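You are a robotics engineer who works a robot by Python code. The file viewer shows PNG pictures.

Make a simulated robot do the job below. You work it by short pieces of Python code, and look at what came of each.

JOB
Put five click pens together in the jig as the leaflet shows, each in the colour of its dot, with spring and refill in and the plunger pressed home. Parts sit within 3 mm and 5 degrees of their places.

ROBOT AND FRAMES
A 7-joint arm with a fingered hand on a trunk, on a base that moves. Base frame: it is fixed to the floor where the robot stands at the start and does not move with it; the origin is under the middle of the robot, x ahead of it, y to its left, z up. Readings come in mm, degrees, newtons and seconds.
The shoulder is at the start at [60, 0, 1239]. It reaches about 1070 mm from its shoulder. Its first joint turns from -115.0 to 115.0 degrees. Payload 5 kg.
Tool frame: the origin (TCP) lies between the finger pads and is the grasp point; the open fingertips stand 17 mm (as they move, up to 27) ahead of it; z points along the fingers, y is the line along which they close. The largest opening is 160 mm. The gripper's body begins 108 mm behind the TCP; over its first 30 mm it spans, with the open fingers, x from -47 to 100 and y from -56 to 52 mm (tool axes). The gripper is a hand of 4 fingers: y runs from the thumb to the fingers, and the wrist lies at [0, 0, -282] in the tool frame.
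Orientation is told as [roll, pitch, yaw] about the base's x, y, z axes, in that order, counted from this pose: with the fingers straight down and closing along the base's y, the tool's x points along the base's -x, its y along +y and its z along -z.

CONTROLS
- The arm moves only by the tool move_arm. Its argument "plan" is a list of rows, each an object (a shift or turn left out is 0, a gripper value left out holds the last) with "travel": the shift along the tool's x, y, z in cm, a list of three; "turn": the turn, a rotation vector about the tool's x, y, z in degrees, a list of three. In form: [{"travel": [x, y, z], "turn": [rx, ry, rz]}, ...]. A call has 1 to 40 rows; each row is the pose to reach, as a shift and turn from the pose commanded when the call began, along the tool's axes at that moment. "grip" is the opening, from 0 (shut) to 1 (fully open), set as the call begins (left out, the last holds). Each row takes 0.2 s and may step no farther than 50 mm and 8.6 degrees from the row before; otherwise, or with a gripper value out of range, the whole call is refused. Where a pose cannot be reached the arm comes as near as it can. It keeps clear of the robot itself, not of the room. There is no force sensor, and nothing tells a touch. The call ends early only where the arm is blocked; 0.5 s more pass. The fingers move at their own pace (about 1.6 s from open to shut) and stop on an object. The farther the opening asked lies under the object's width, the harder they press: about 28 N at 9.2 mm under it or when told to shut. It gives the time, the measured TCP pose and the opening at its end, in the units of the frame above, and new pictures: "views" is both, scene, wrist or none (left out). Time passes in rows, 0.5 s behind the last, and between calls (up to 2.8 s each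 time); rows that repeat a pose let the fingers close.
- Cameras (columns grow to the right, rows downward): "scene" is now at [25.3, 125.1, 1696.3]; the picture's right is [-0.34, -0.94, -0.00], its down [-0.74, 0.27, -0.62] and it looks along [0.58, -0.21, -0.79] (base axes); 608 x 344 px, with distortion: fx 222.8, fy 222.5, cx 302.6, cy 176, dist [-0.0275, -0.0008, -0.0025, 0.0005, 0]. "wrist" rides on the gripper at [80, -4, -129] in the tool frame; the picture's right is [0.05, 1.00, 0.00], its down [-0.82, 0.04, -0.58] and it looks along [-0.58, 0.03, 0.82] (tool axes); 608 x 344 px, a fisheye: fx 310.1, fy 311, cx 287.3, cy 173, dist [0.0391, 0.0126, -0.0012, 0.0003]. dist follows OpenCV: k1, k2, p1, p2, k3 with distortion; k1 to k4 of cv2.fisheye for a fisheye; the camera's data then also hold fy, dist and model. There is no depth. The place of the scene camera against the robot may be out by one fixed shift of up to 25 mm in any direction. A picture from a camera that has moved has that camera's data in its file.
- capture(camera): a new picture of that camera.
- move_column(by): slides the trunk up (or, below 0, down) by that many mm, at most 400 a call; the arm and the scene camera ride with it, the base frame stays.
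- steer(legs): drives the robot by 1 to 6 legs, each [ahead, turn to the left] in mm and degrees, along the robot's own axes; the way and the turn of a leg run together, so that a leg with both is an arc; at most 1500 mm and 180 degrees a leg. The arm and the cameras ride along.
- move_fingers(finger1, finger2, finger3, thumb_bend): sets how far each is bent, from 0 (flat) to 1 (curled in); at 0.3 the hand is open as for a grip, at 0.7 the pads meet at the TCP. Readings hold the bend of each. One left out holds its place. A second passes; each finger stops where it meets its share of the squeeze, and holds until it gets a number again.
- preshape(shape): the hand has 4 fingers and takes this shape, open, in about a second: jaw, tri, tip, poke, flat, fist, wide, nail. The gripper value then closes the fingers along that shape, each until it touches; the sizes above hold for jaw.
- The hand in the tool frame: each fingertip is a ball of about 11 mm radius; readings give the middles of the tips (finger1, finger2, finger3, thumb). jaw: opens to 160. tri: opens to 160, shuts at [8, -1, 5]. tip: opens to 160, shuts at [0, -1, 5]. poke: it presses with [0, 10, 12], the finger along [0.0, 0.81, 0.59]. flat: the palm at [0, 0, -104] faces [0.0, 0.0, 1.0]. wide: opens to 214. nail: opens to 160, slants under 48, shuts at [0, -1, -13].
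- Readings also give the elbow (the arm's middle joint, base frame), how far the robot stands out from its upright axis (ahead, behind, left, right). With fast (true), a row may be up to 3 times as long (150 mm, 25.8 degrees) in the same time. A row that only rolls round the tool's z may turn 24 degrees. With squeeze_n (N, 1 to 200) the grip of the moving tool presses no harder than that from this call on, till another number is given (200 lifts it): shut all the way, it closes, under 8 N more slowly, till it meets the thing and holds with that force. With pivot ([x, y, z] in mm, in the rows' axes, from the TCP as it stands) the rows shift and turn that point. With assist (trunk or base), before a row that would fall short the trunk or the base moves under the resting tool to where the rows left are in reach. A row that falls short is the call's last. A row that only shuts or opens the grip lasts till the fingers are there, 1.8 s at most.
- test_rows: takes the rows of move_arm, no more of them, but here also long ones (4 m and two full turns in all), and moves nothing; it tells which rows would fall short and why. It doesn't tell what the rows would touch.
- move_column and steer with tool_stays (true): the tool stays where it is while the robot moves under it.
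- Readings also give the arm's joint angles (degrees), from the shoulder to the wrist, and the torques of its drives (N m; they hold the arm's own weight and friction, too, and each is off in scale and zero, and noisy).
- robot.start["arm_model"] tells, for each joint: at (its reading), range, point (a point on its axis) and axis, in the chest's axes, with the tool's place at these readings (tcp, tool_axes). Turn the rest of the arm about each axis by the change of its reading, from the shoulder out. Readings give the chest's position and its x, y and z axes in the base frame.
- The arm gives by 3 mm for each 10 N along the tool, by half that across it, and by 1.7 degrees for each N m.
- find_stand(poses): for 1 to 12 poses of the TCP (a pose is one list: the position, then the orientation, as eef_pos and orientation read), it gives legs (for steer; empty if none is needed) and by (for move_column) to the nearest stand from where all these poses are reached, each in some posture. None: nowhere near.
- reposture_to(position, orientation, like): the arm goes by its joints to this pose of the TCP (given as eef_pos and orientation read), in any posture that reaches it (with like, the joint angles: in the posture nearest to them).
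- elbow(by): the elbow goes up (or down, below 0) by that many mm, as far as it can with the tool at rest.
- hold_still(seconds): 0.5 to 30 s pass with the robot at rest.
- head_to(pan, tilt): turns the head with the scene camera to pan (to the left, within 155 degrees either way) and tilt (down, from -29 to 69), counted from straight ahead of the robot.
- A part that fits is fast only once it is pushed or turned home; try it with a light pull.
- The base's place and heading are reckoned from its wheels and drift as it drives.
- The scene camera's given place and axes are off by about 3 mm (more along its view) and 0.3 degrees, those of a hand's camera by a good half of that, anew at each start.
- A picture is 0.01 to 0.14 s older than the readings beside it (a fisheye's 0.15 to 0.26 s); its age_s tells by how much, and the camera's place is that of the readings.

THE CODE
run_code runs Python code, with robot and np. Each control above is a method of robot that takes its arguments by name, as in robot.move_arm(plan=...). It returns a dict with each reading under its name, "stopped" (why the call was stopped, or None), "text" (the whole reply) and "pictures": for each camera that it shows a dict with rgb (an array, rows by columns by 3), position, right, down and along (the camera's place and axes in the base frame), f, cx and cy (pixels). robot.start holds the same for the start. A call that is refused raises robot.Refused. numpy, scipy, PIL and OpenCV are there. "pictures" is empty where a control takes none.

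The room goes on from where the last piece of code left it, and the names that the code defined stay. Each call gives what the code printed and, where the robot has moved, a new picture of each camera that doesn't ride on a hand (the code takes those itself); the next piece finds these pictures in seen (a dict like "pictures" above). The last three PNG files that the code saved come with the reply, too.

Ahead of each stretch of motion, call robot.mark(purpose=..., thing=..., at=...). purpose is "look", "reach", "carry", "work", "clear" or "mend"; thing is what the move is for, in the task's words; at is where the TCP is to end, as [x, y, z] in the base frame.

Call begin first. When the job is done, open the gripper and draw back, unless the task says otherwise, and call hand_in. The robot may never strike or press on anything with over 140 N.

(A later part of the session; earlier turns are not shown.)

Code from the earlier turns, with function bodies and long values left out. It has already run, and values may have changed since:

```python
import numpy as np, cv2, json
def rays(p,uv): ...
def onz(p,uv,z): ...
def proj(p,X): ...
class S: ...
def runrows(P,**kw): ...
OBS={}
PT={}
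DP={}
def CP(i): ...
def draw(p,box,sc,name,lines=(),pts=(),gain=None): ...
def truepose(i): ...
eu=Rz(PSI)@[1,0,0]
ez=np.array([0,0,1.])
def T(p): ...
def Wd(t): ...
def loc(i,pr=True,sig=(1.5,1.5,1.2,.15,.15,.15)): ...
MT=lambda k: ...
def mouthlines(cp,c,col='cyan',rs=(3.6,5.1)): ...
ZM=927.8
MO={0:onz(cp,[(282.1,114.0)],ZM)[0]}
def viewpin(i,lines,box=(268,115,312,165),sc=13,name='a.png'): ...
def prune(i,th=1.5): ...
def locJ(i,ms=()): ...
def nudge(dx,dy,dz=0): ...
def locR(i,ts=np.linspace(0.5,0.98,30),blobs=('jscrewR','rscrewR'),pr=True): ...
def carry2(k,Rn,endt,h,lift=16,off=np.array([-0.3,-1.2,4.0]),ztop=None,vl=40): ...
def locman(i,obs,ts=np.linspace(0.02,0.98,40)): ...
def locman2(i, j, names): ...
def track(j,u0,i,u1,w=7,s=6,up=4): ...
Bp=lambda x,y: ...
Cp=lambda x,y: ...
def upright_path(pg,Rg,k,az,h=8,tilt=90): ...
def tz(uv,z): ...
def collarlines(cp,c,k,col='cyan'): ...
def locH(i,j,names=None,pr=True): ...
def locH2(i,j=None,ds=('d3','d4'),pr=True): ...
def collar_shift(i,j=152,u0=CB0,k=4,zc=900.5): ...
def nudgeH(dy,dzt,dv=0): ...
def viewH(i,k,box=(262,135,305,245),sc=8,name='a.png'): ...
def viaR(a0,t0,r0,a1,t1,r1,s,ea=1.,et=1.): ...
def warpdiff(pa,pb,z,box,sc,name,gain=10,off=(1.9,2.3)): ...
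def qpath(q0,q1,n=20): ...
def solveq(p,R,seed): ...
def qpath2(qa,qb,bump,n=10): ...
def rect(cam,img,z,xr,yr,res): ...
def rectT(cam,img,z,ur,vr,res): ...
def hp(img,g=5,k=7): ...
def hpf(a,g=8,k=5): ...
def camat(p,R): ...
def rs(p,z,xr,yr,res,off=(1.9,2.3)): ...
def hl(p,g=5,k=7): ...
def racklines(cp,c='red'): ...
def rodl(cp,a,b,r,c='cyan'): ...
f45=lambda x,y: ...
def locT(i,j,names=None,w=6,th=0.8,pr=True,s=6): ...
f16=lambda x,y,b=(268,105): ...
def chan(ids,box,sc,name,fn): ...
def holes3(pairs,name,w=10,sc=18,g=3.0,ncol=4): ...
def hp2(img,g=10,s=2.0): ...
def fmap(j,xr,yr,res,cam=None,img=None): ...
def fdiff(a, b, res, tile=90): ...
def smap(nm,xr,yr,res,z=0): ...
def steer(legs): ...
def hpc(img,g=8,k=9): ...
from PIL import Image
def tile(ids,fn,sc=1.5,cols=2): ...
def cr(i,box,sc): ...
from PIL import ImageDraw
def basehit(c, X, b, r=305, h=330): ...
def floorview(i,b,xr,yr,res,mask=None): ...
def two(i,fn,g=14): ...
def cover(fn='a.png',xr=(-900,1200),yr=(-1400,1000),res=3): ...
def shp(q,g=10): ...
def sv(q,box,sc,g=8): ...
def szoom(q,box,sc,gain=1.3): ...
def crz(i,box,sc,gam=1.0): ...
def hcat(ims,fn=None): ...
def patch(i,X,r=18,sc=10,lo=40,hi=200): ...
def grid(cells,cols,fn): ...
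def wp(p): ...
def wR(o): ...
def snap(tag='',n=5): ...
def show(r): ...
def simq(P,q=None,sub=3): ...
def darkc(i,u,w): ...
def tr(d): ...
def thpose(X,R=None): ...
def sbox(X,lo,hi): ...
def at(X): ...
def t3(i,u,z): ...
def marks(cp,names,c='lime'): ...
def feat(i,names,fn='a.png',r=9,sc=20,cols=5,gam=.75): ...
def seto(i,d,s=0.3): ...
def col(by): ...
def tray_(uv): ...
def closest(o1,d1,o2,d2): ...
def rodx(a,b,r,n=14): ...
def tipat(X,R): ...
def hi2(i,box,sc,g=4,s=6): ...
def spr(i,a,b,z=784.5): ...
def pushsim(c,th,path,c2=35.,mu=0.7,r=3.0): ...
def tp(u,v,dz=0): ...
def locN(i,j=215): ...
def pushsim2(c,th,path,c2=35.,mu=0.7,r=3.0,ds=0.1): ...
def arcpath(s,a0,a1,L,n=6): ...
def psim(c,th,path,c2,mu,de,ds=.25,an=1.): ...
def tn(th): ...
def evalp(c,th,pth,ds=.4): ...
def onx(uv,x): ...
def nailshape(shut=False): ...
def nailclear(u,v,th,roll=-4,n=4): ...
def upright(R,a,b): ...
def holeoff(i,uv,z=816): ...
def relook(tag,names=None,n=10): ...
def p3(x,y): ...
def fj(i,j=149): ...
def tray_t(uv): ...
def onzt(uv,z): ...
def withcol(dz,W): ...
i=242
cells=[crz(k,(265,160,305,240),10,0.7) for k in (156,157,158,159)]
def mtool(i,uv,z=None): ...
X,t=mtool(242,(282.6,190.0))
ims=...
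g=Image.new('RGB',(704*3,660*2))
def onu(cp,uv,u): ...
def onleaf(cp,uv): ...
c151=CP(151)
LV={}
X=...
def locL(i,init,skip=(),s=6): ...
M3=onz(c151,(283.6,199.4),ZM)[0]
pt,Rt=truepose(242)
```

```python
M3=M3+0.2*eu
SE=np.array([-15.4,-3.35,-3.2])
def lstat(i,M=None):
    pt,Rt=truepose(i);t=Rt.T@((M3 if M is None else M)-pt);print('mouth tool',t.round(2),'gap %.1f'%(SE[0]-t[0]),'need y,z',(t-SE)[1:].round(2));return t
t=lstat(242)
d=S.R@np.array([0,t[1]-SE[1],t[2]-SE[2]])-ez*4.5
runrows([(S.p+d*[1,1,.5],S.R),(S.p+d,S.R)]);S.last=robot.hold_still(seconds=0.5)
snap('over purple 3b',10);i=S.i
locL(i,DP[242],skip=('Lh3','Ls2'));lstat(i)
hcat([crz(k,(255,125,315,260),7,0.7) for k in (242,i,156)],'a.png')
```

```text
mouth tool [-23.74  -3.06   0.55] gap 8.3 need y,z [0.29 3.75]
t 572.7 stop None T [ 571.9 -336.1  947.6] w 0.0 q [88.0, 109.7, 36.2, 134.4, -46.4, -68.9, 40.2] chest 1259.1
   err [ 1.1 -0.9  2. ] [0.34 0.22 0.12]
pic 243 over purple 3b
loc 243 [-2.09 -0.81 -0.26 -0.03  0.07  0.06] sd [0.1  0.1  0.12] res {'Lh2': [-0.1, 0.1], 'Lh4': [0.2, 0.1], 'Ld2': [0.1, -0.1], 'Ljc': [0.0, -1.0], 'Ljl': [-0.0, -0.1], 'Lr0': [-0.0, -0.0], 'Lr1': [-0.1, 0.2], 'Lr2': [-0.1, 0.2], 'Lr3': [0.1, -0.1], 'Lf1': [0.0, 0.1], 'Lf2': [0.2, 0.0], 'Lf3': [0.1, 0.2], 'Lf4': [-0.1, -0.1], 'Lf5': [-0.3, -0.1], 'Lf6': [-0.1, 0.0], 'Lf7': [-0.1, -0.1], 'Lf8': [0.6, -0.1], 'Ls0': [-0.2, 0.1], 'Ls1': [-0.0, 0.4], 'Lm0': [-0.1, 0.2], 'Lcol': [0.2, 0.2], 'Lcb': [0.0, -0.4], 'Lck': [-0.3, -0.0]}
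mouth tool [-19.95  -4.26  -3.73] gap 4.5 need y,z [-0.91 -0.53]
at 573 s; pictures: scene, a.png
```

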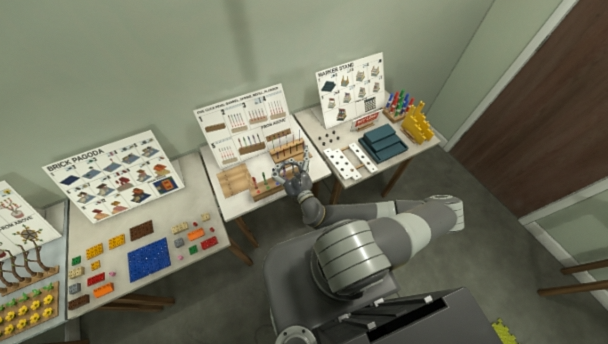

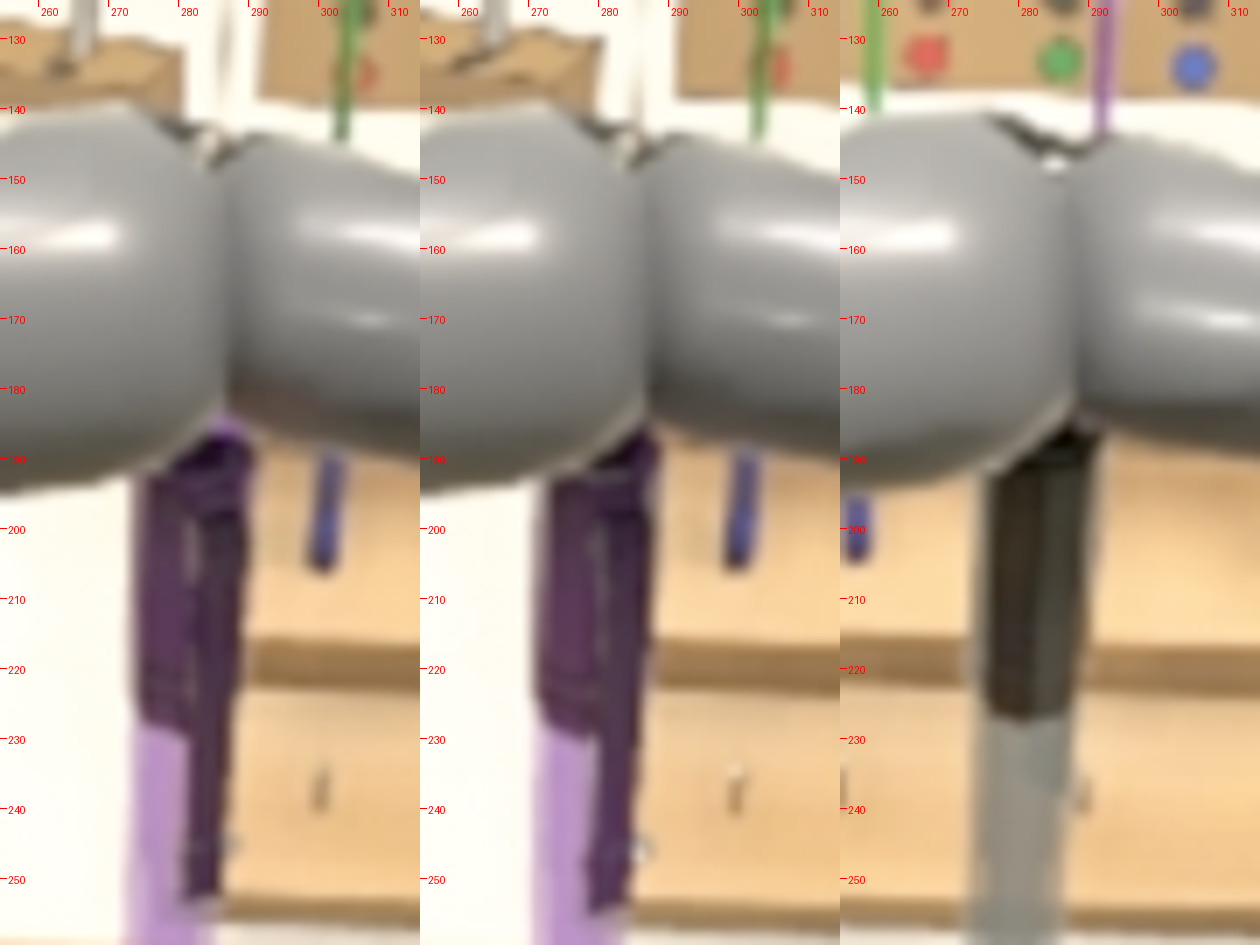

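```python
d=S.R@np.array([0,-0.9,-0.6])-ez*1.0
runrows([(S.p+d,S.R)]);S.last=robot.hold_still(seconds=0.5)
snap('over purple 3c',10);i=S.i
locL(i,DP[i-1],skip=('Lh3','Ls2','Ljc'));lstat(i)
hcat([crz(k,(255,125,315,260),7,0.7) for k in (i-1,i,156)],'a.png')
```

```text
t 573.7 stop None T [ 571.8 -334.4  944.7] w 0.0 q [88.0, 109.9, 36.0, 134.2, -46.7, -69.0, 40.4] chest 1259.1
   err [ 1.5 -0.1  0.1] [0.24 0.18 0.12]
pic 244 over purple 3c
loc 244 [-2.58 -0.15 -1.03 -0.08  0.11  0.05] sd [0.1  0.09 0.13] res {'Lh2': [0.1, -0.0], 'Lh4': [0.2, -0.1], 'Ld2': [0.1, -0.0], 'Ljl': [0.1, -0.2], 'Lr0': [0.2, -0.4], 'Lr1': [-0.3, 0.9], 'Lr2': [0.1, -0.1], 'Lr3': [0.1, -0.0], 'Lf1': [-0.2, -0.1], 'Lf2': [0.3, -0.0], 'Lf3': [-0.0, 0.1], 'Lf4': [-0.3, -0.1], 'Lf5': [-0.0, -0.1], 'Lf6': [-0.3, -0.2], 'Lf7': [0.1, -0.1], 'Lf8': [0.5, 0.1], 'Ls0': [-0.1, 0.4], 'Ls1': [-0.1, 0.7], 'Lm0': [-0.1, 0.1], 'Lcol': [0.1, -0.1], 'Lcb': [0.0, 0.0], 'Lck': [-0.4, -0.1]}
mouth tool [-17.96  -3.96  -2.88] gap 2.6 need y,z [-0.61  0.32]
at 574 s; pictures: scene, a.png
```

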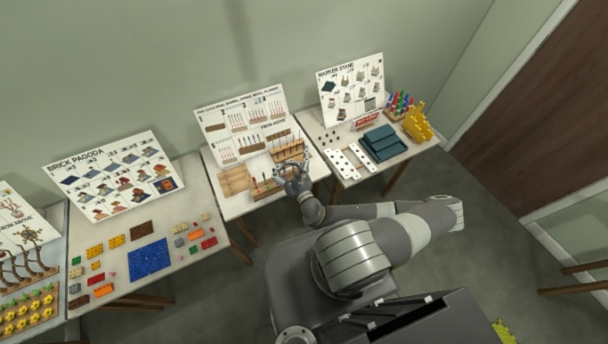

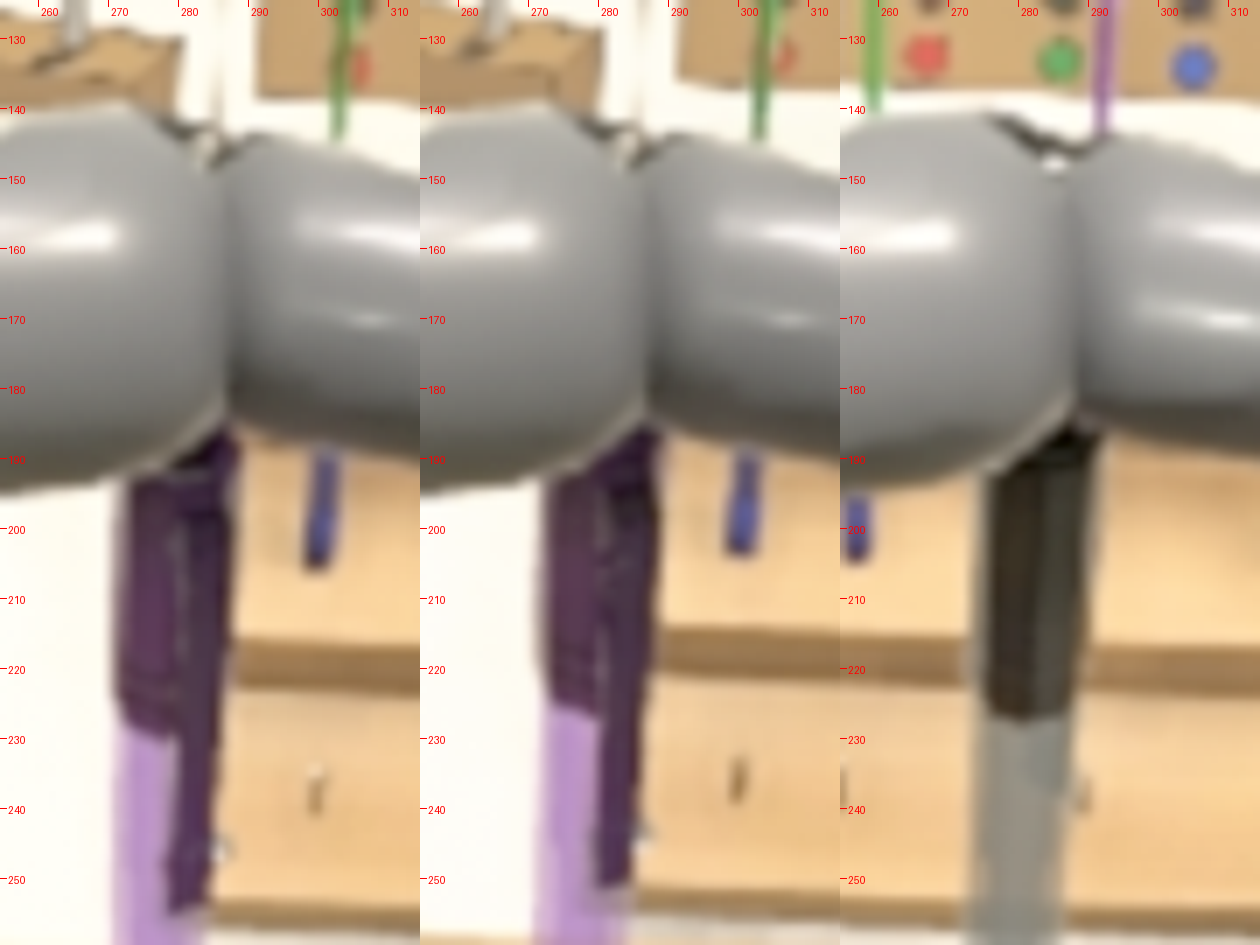

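```python
d=S.R@np.array([0,-0.6,0.1])
runrows([(S.p+d,S.R)]);S.last=robot.hold_still(seconds=0.5)
snap('over purple 3d',10);i=S.i
locL(i,DP[i-1],skip=('Lh3','Ls2','Ljc'));lstat(i)
hcat([crz(k,(255,125,315,260),7,0.7) for k in (i-1,i,156)],'a.png')
```

```text
t 574.6 stop None T [ 570.4 -332.8  945.9] w 0.0 q [87.9, 110.0, 36.0, 134.2, -46.6, -69.0, 40.2] chest 1259.1
   err [-0.1  0.7  1.3] [0.23 0.19 0.22]
pic 245 over purple 3d
loc 245 [-2.26  1.14 -0.7  -0.05  0.16  0.1 ] sd [0.1  0.1  0.13] res {'Lh2': [-0.1, 0.1], 'Lh4': [0.2, -0.2], 'Ld2': [0.3, -0.0], 'Ljl': [0.1, -0.1], 'Lr0': [-0.1, -0.1], 'Lr1': [-0.1, 0.7], 'Lr2': [0.1, -0.1], 'Lr3': [0.3, -0.5], 'Lf1': [-0.2, -0.1], 'Lf2': [-0.1, 0.0], 'Lf3': [0.2, 0.0], 'Lf4': [-0.1, -0.1], 'Lf5': [0.0, -0.1], 'Lf6': [-0.1, 0.0], 'Lf7': [-0.1, 0.0], 'Lf8': [0.4, 0.1], 'Ls0': [-0.2, 0.3], 'Ls1': [-0.2, 0.5], 'Lm0': [0.1, 0.0], 'Lcol': [0.1, 0.2], 'Lcb': [-0.1, -0.2], 'Lck': [-0.4, -0.1]}
mouth tool [-17.88  -3.11  -3.35] gap 2.5 need y,z [ 0.24 -0.15]
at 575 s; pictures: scene, a.png
```

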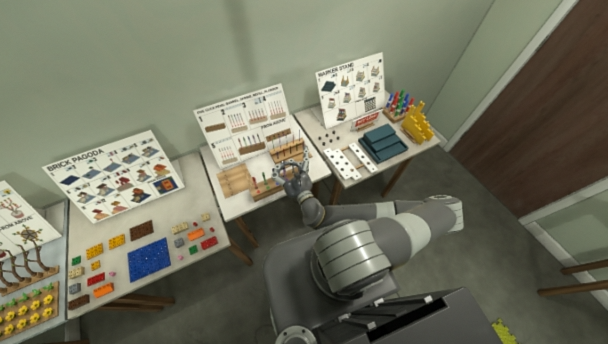

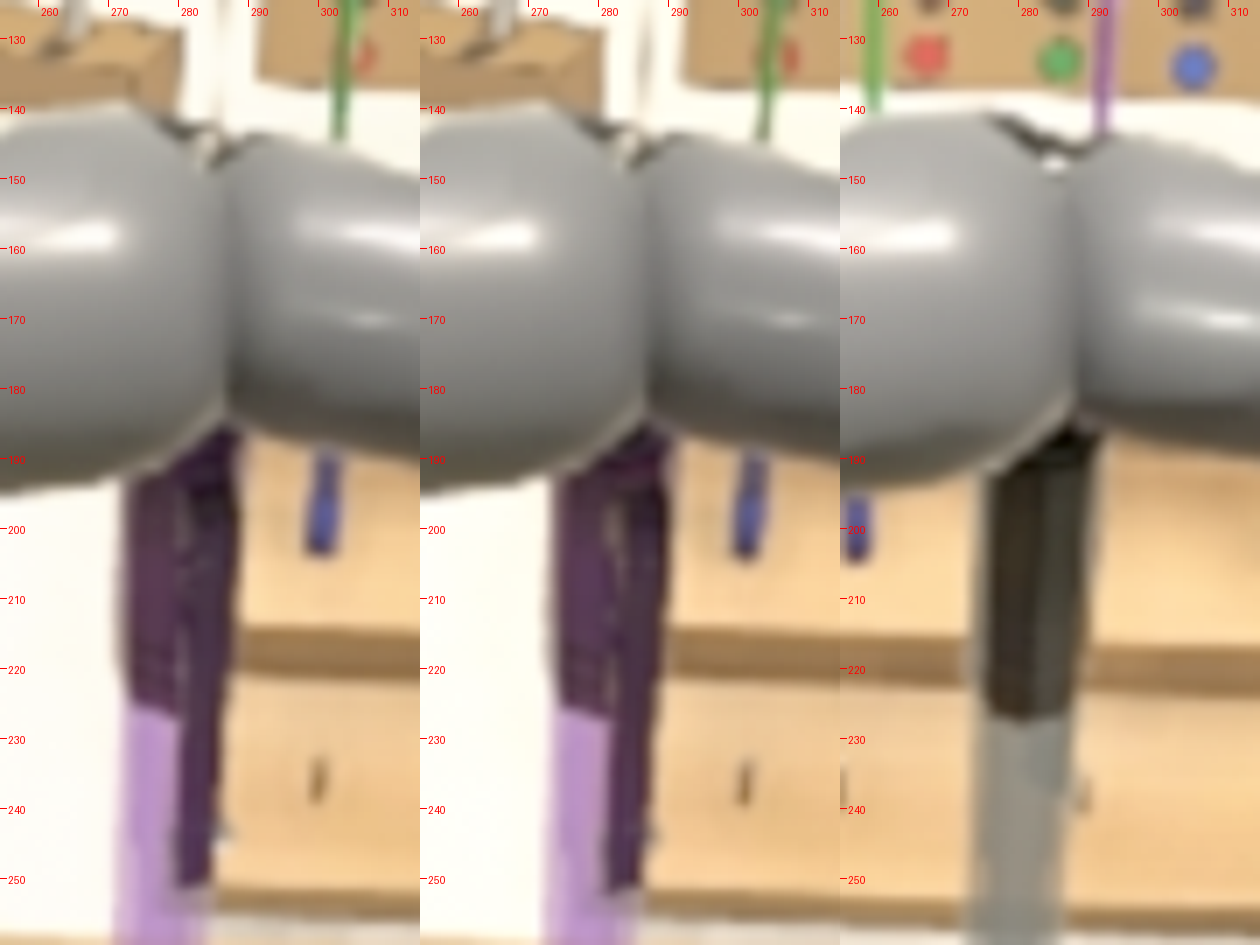

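```python
col(-4.5);S.last=robot.hold_still(seconds=0.5)
snap('in purple a',10);i=S.i
locL(i,DP[i-1],skip=('Lh3','Ls2','Ljc'));lstat(i);print(S.last['joint torques'])
hcat([crz(k,(255,125,315,260),7,0.7) for k in (i-1,i)]+[crz(k,(272,135,298,160),18,0.8) for k in (i-1,i)],'a.png')
```

```text
t 575.8 stop None T [ 570.7 -333.3  942.7] w 0.0 q [87.8, 110.0, 35.9, 134.0, -47.1, -69.4, 40.5] chest 1254.3
   err [0.3 0.2 2.6] [ 0.21 -0.34  0.22]
pic 246 in purple a
loc 246 [-1.71  0.92 -0.94 -0.02  0.12 -0.03] sd [0.1  0.11 0.13] res {'Lh2': [0.2, -0.2], 'Lh4': [0.3, -0.2], 'Ld2': [0.2, -0.1], 'Ljl': [0.1, -0.1], 'Lr0': [-0.1, 0.3], 'Lr1': [-0.1, 0.2], 'Lr2': [-0.0, 0.2], 'Lr3': [0.3, -0.1], 'Lf1': [-0.1, 0.1], 'Lf2': [0.1, 0.0], 'Lf3': [0.2, -0.1], 'Lf4': [-0.2, -0.1], 'Lf5': [-0.1, -0.1], 'Lf6': [-0.1, -0.1], 'Lf7': [-0.0, 0.1], 'Lf8': [0.5, -0.3], 'Ls0': [-0.2, 0.3], 'Ls1': [-0.1, 0.2], 'Lm0': [-0.2, -0.2], 'Lcb': [0.0, 0.0], 'Lck': [-0.3, 0.2]}
mouth tool [-13.62  -3.16  -3.6 ] gap -1.8 need y,z [ 0.19 -0.4 ]
[0.56, -11.0, 8.16, 8.64, -1.65, -1.22, -0.09]
at 576 s; pictures: scene, a.png
```

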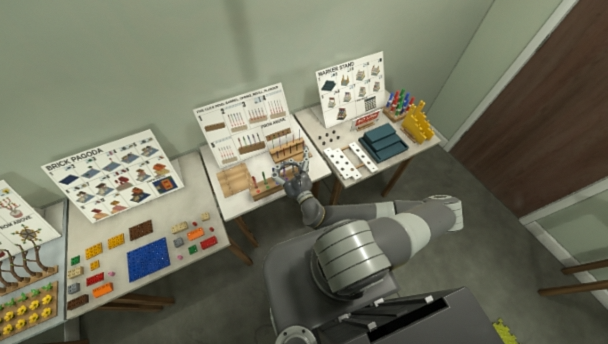

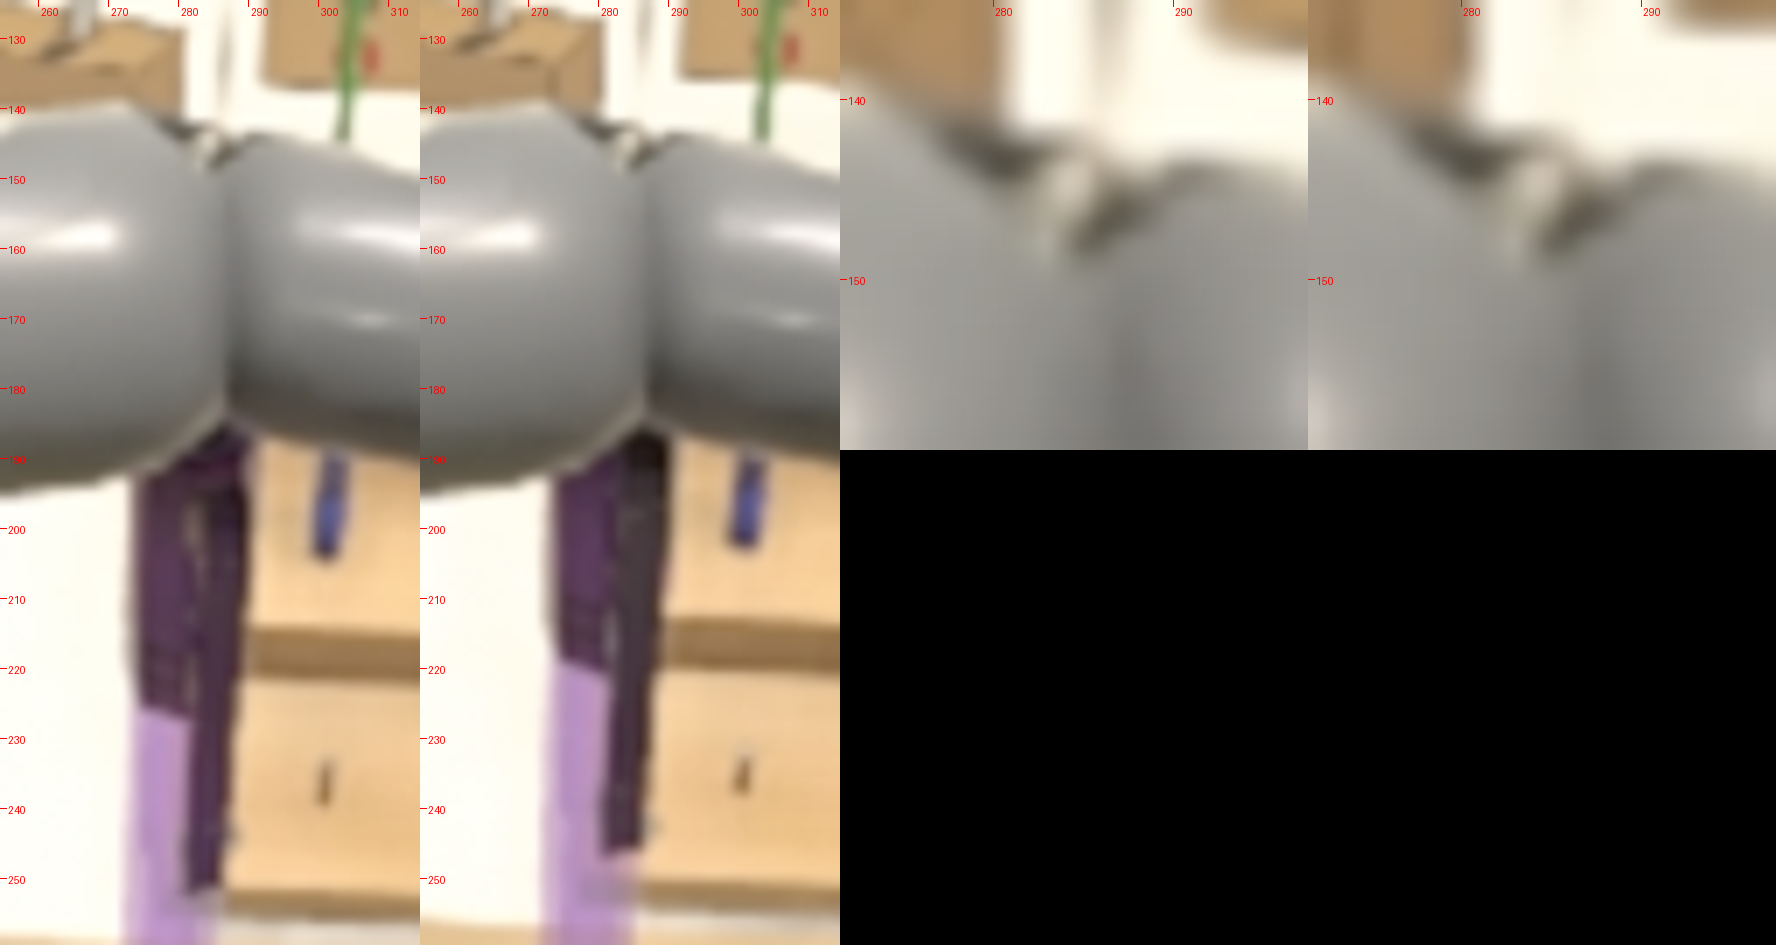

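```python
def colres(i):
    X,uv,w=LV['Lcol'];u1=proj(CP(i),X)[0];u,sc=track(151,np.array(uv,float),i,u1,w=w,s=6);print('collar shift px',(u-u1).round(2),round(float(sc),2))
colres(245);colres(246)
col(-3.5);S.last=robot.hold_still(seconds=0.5)
snap('in purple b',10);i=S.i
locL(i,DP[i-1],skip=('Lh3','Ls2','Ljc','Lcol'));lstat(i);colres(i);print(S.last['joint torques'])
hcat([crz(k,(255,125,315,260),7,0.7) for k in (i-1,i)]+[crz(k,(272,135,298,160),18,0.8) for k in (i-1,i)],'a.png')
```

```text
collar shift px [-0.25 -0.25] 1.0
collar shift px [-0.25 -1.75] 1.0
t 577.1 stop None T [ 570.8 -333.2  936.9] w 0.0 q [87.8, 109.9, 36.0, 134.1, -47.0, -69.3, 40.5] chest 1251.0
   err [0.3 0.3 0.3] [ 0.27 -0.3   0.12]
pic 247 in purple b
loc 247 [-1.85  0.5  -1.23 -0.01  0.13  0.08] sd [0.1  0.1  0.13] res {'Lh2': [0.0, -0.4], 'Lh4': [0.3, -0.2], 'Ld2': [0.2, 0.1], 'Ljl': [-0.0, -0.2], 'Lr0': [-0.0, -0.1], 'Lr1': [-0.3, 0.9], 'Lr2': [-0.0, -0.1], 'Lr3': [0.3, -0.0], 'Lf1': [0.0, -0.1], 'Lf2': [0.1, -0.0], 'Lf3': [0.1, 0.0], 'Lf4': [-0.2, -0.0], 'Lf5': [-0.1, -0.0], 'Lf6': [-0.1, 0.0], 'Lf7': [-0.1, -0.1], 'Lf8': [0.4, -0.2], 'Ls0': [-0.2, 0.6], 'Ls1': [-0.2, 0.4], 'Lm0': [0.1, 0.2], 'Lcb': [-0.1, 0.2], 'Lck': [-0.1, -0.3]}
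mouth tool [-10.26  -3.4   -3.59] gap -5.1 need y,z [-0.05 -0.39]
collar shift px [-1.   -1.75] 0.99
[0.21, -11.2, 8.09, 7.97, -1.75, -1.32, -0.02]
at 578 s; pictures: scene, a.png
```

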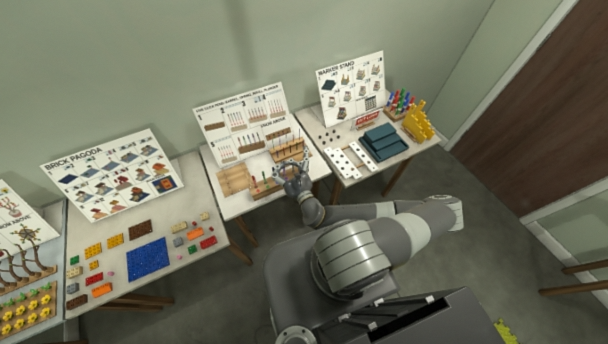

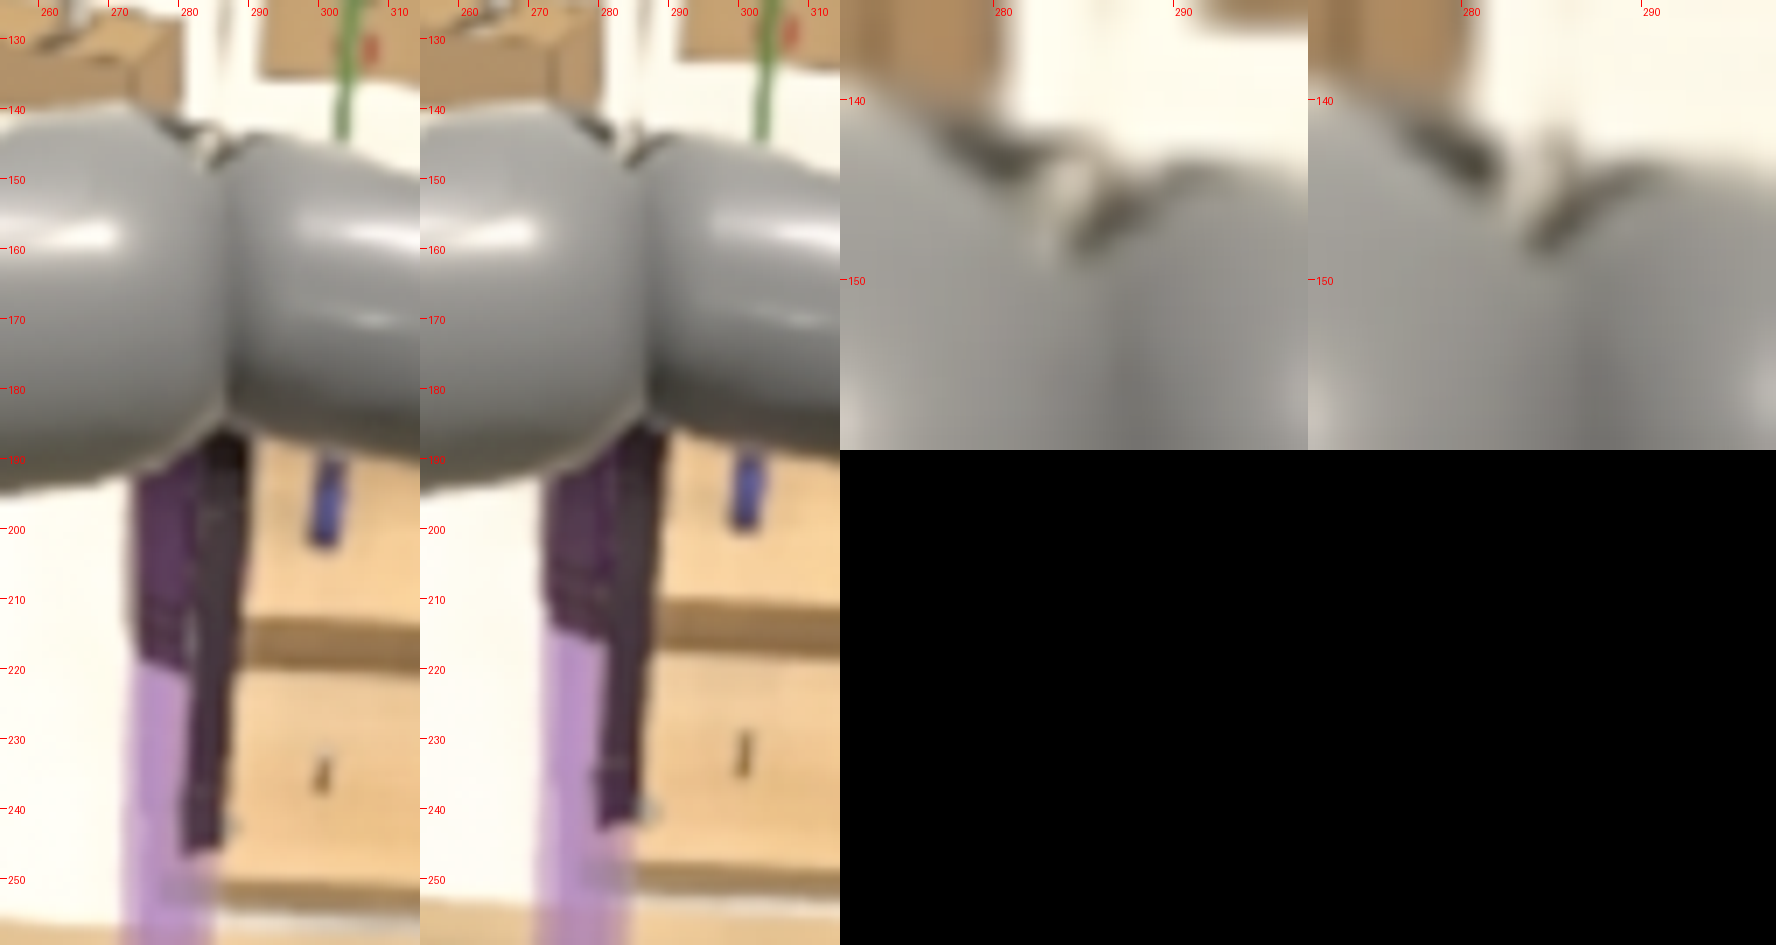

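```python
snap('in purple b avg',30);DP[S.i]=DP[247].copy()
def lev(i,box,sc,lo,hi,ch=None):
    a=S.pics[i]['rgb'][box[1]:box[3],box[0]:box[2]].astype(float)
    a=a.mean(2) if ch is None else a[...,ch]
    a=np.clip((a-lo)/(hi-lo),0,1)*255
    im=Image.fromarray(a.astype(np.uint8)).resize((a.shape[1]*sc,a.shape[0]*sc),Image.BICUBIC).convert('RGB');d=ImageDraw.Draw(im)
    for x in range((box[0]+4)//5*5,box[2],5): d.text(((x-box[0]+.5)*sc-6,2),str(x),fill=(255,0,0))
    for y in range((box[1]+4)//5*5,box[3],5): d.text((2,(y-box[1]+.5)*sc-4),str(y),fill=(255,0,0))
    return im
b=(274,122,296,154)
grid([lev(k,b,26,200,245,2) for k in (245,246,248)]+[lev(k,b,26,60,245,2) for k in (245,246,248)],3,'a.png')
print(S.pics[248]['rgb'][130:150,280:291,2])
```

```text
pic 248 in purple b avg
[[ 88 158 229 236 233 217 186 192 218 231 230]
 [ 87 158 229 236 232 219 193 200 220 231 229]
 [ 86 157 229 235 233 221 201 207 223 231 228]
 [ 86 157 229 236 233 223 209 214 226 231 228]
 [ 84 156 229 235 233 225 216 221 228 232 232]
 [ 83 155 229 235 233 227 222 226 230 232 233]
 [ 86 157 229 235 233 229 226 229 231 232 232]
 [ 92 162 229 234 233 231 229 230 231 231 232]
 [105 171 229 234 232 230 228 230 231 231 232]
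 [124 185 231 233 230 226 225 229 231 232 232]
 [135 192 231 233 227 220 219 228 232 233 233]
 [121 173 220 231 222 207 207 227 234 235 234]
 [ 84 116 164 208 196 169 171 214 232 232 228]
 [ 52  59 110 174 173 144 137 176 190 183 178]
 [ 59  47  88 152 166 143 114 124 119 104 105]
 [ 99  82 105 152 156 128  91  84  81  84 100]
 [123 114 123 147 132  96  65  72  91 107 117]
 [131 129 132 133 102  67  59  85 108 121 121]
 [129 128 127 118  86  69  86 104 114 118 117]
 [127 126 125 120 105  98 103 108 111 113 115]]
at 578 s; pictures: a.png
```

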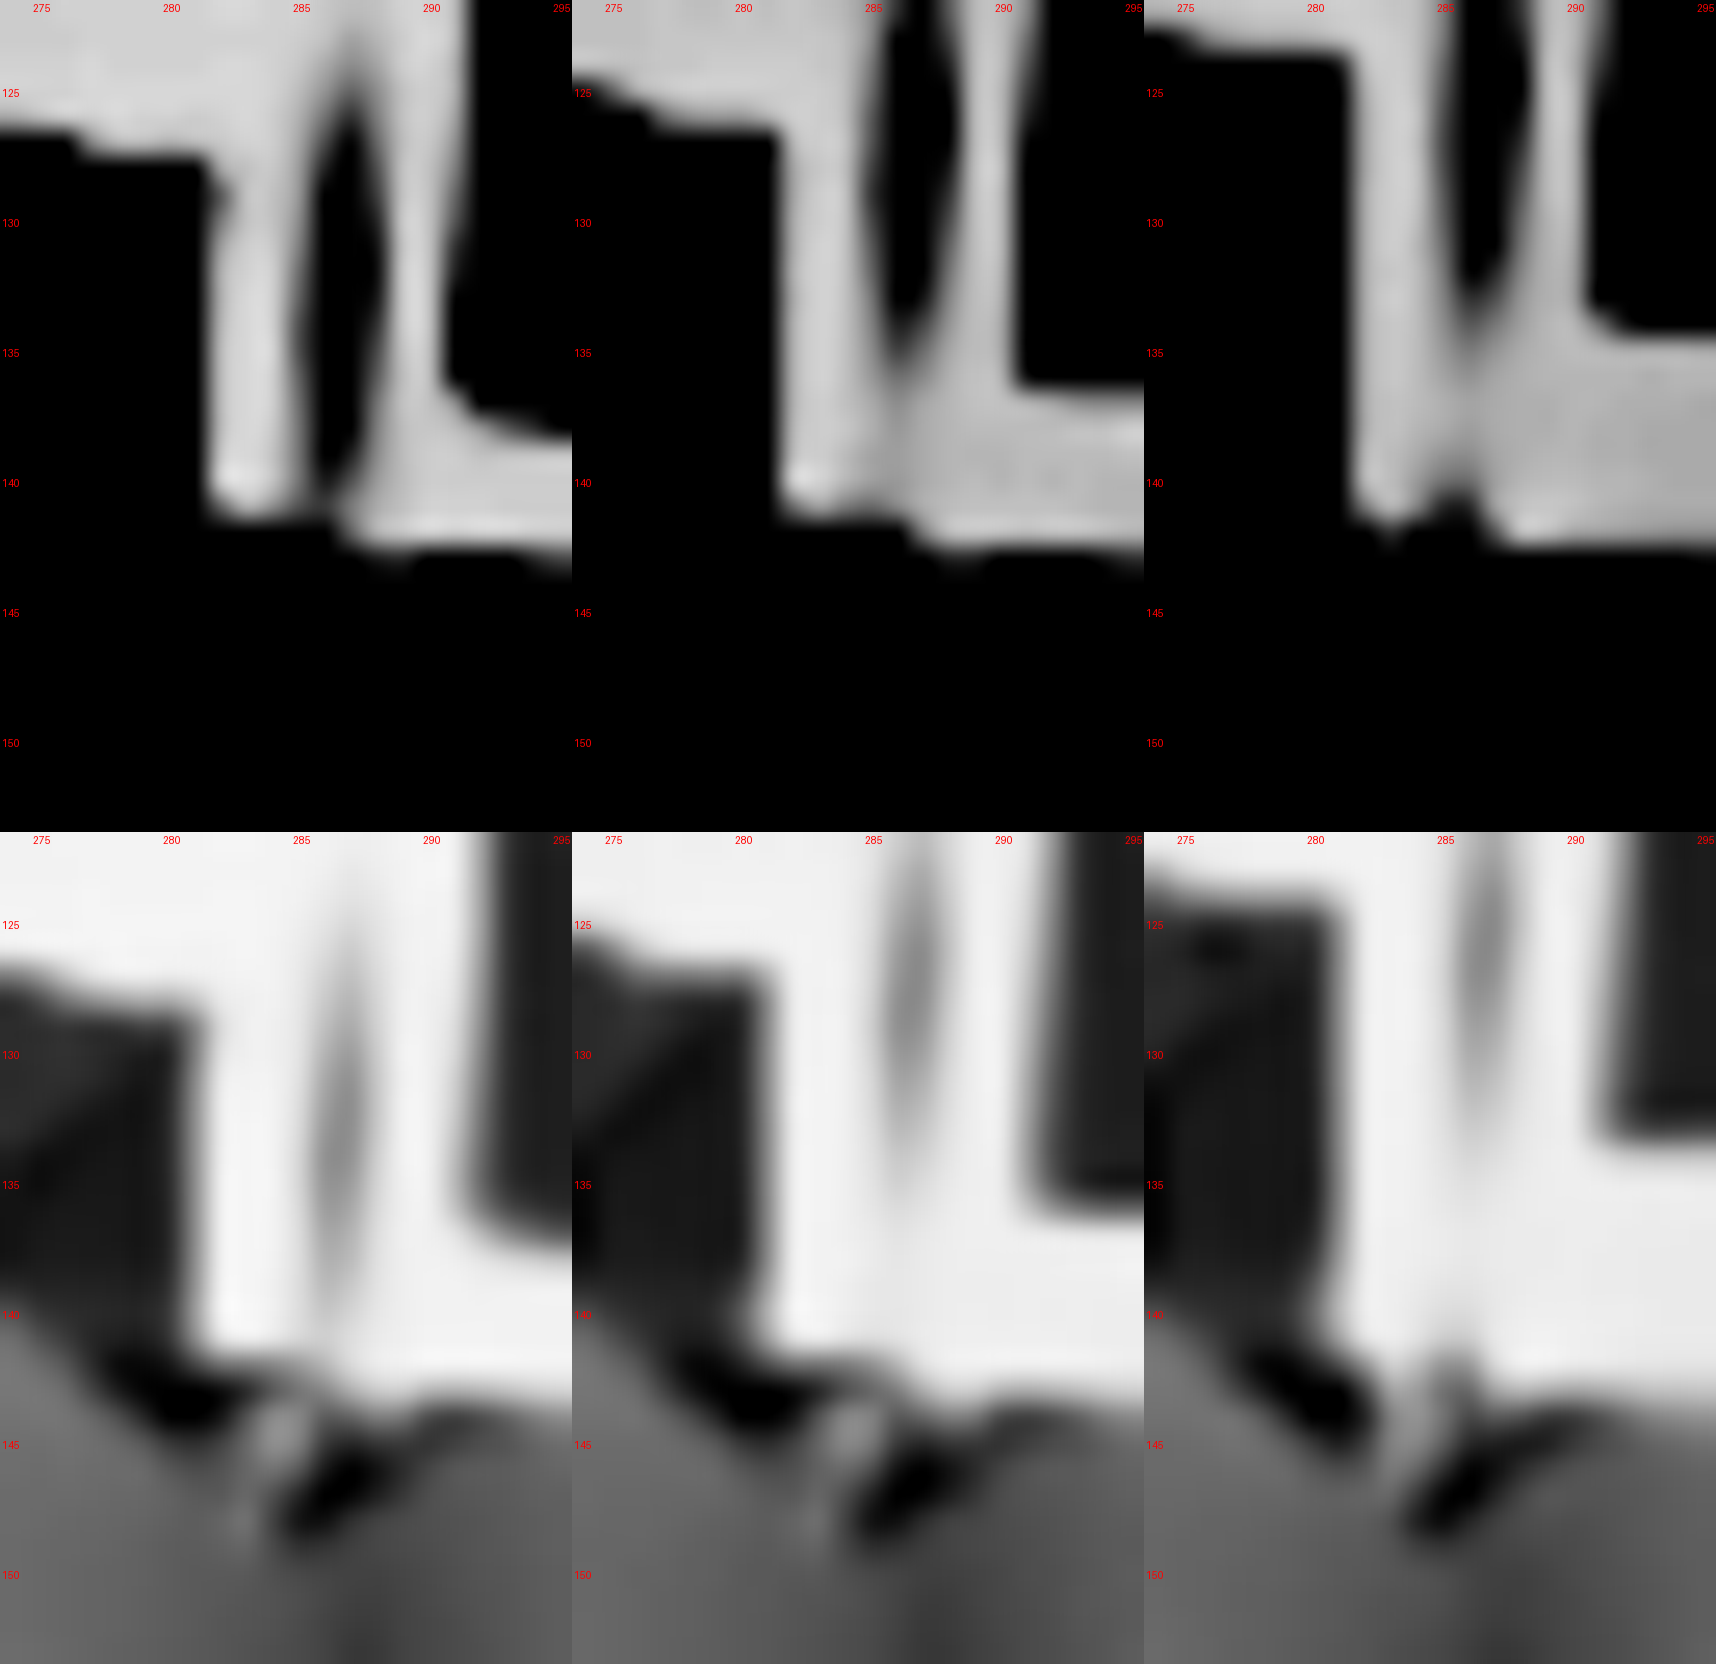

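```python
robot.mark(purpose='clear',thing='spring for the purple pen',at=[float(x) for x in S.p])
runrows([(S.p,S.R)]*3,grip=9/160);S.last=robot.hold_still(seconds=0.5)
snap('purple spring released',15);i=S.i
locL(i,DP[i-1],skip=('Lh3','Ls2','Ljc','Lcol'));lstat(i);colres(i);print(S.last['fingertips'])
crz(i,(0,0,608,344),3,0.9).save('b.png')
hcat([crz(k,(255,125,315,300),7,0.7) for k in (247,i,159)],'a.png')
```

```text
t 579.2 stop None T [ 570.8 -333.3  936.5] w 9.6 q [87.8, 109.9, 36.0, 134.1, -47.0, -69.3, 40.5] chest 1251.1
   err [ 0.4  0.2 -0.1] [ 0.19 -0.23  0.32]
pic 249 purple spring released
loc 249 [-1.82  0.61 -1.46 -0.02  0.08  0.06] sd [0.1  0.1  0.12] res {'Lh2': [0.0, -0.5], 'Lh4': [0.4, -0.3], 'Ld2': [0.0, -0.0], 'Lscr': [-0.1, -0.3], 'Ljl': [0.0, -0.0], 'Lr0': [0.0, -0.3], 'Lr1': [-0.2, 1.0], 'Lr2': [0.0, -0.0], 'Lr3': [0.3, -0.0], 'Lf1': [-0.1, -0.0], 'Lf2': [-0.0, 0.0], 'Lf3': [-0.0, 0.3], 'Lf4': [-0.3, -0.0], 'Lf5': [-0.0, -0.0], 'Lf6': [-0.0, 0.0], 'Lf7': [-0.1, 0.0], 'Lf8': [0.5, -0.2], 'Ls0': [-0.2, 0.3], 'Ls1': [0.1, 0.3], 'Lm0': [-0.1, -0.0], 'Lcb': [0.1, 0.1], 'Lck': [-0.2, 0.3]}
mouth tool [-10.02  -3.3   -3.65] gap -5.4 need y,z [ 0.05 -0.45]
collar shift px [ 1.5  -0.75] 0.99
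[[30.6, 123.4, -13.7], [0.2, 15.7, -11.2], [-30.2, 125.5, -14.8], [-0.1, -17.5, -14.7]]
at 580 s; pictures: scene, b.png, a.png
```

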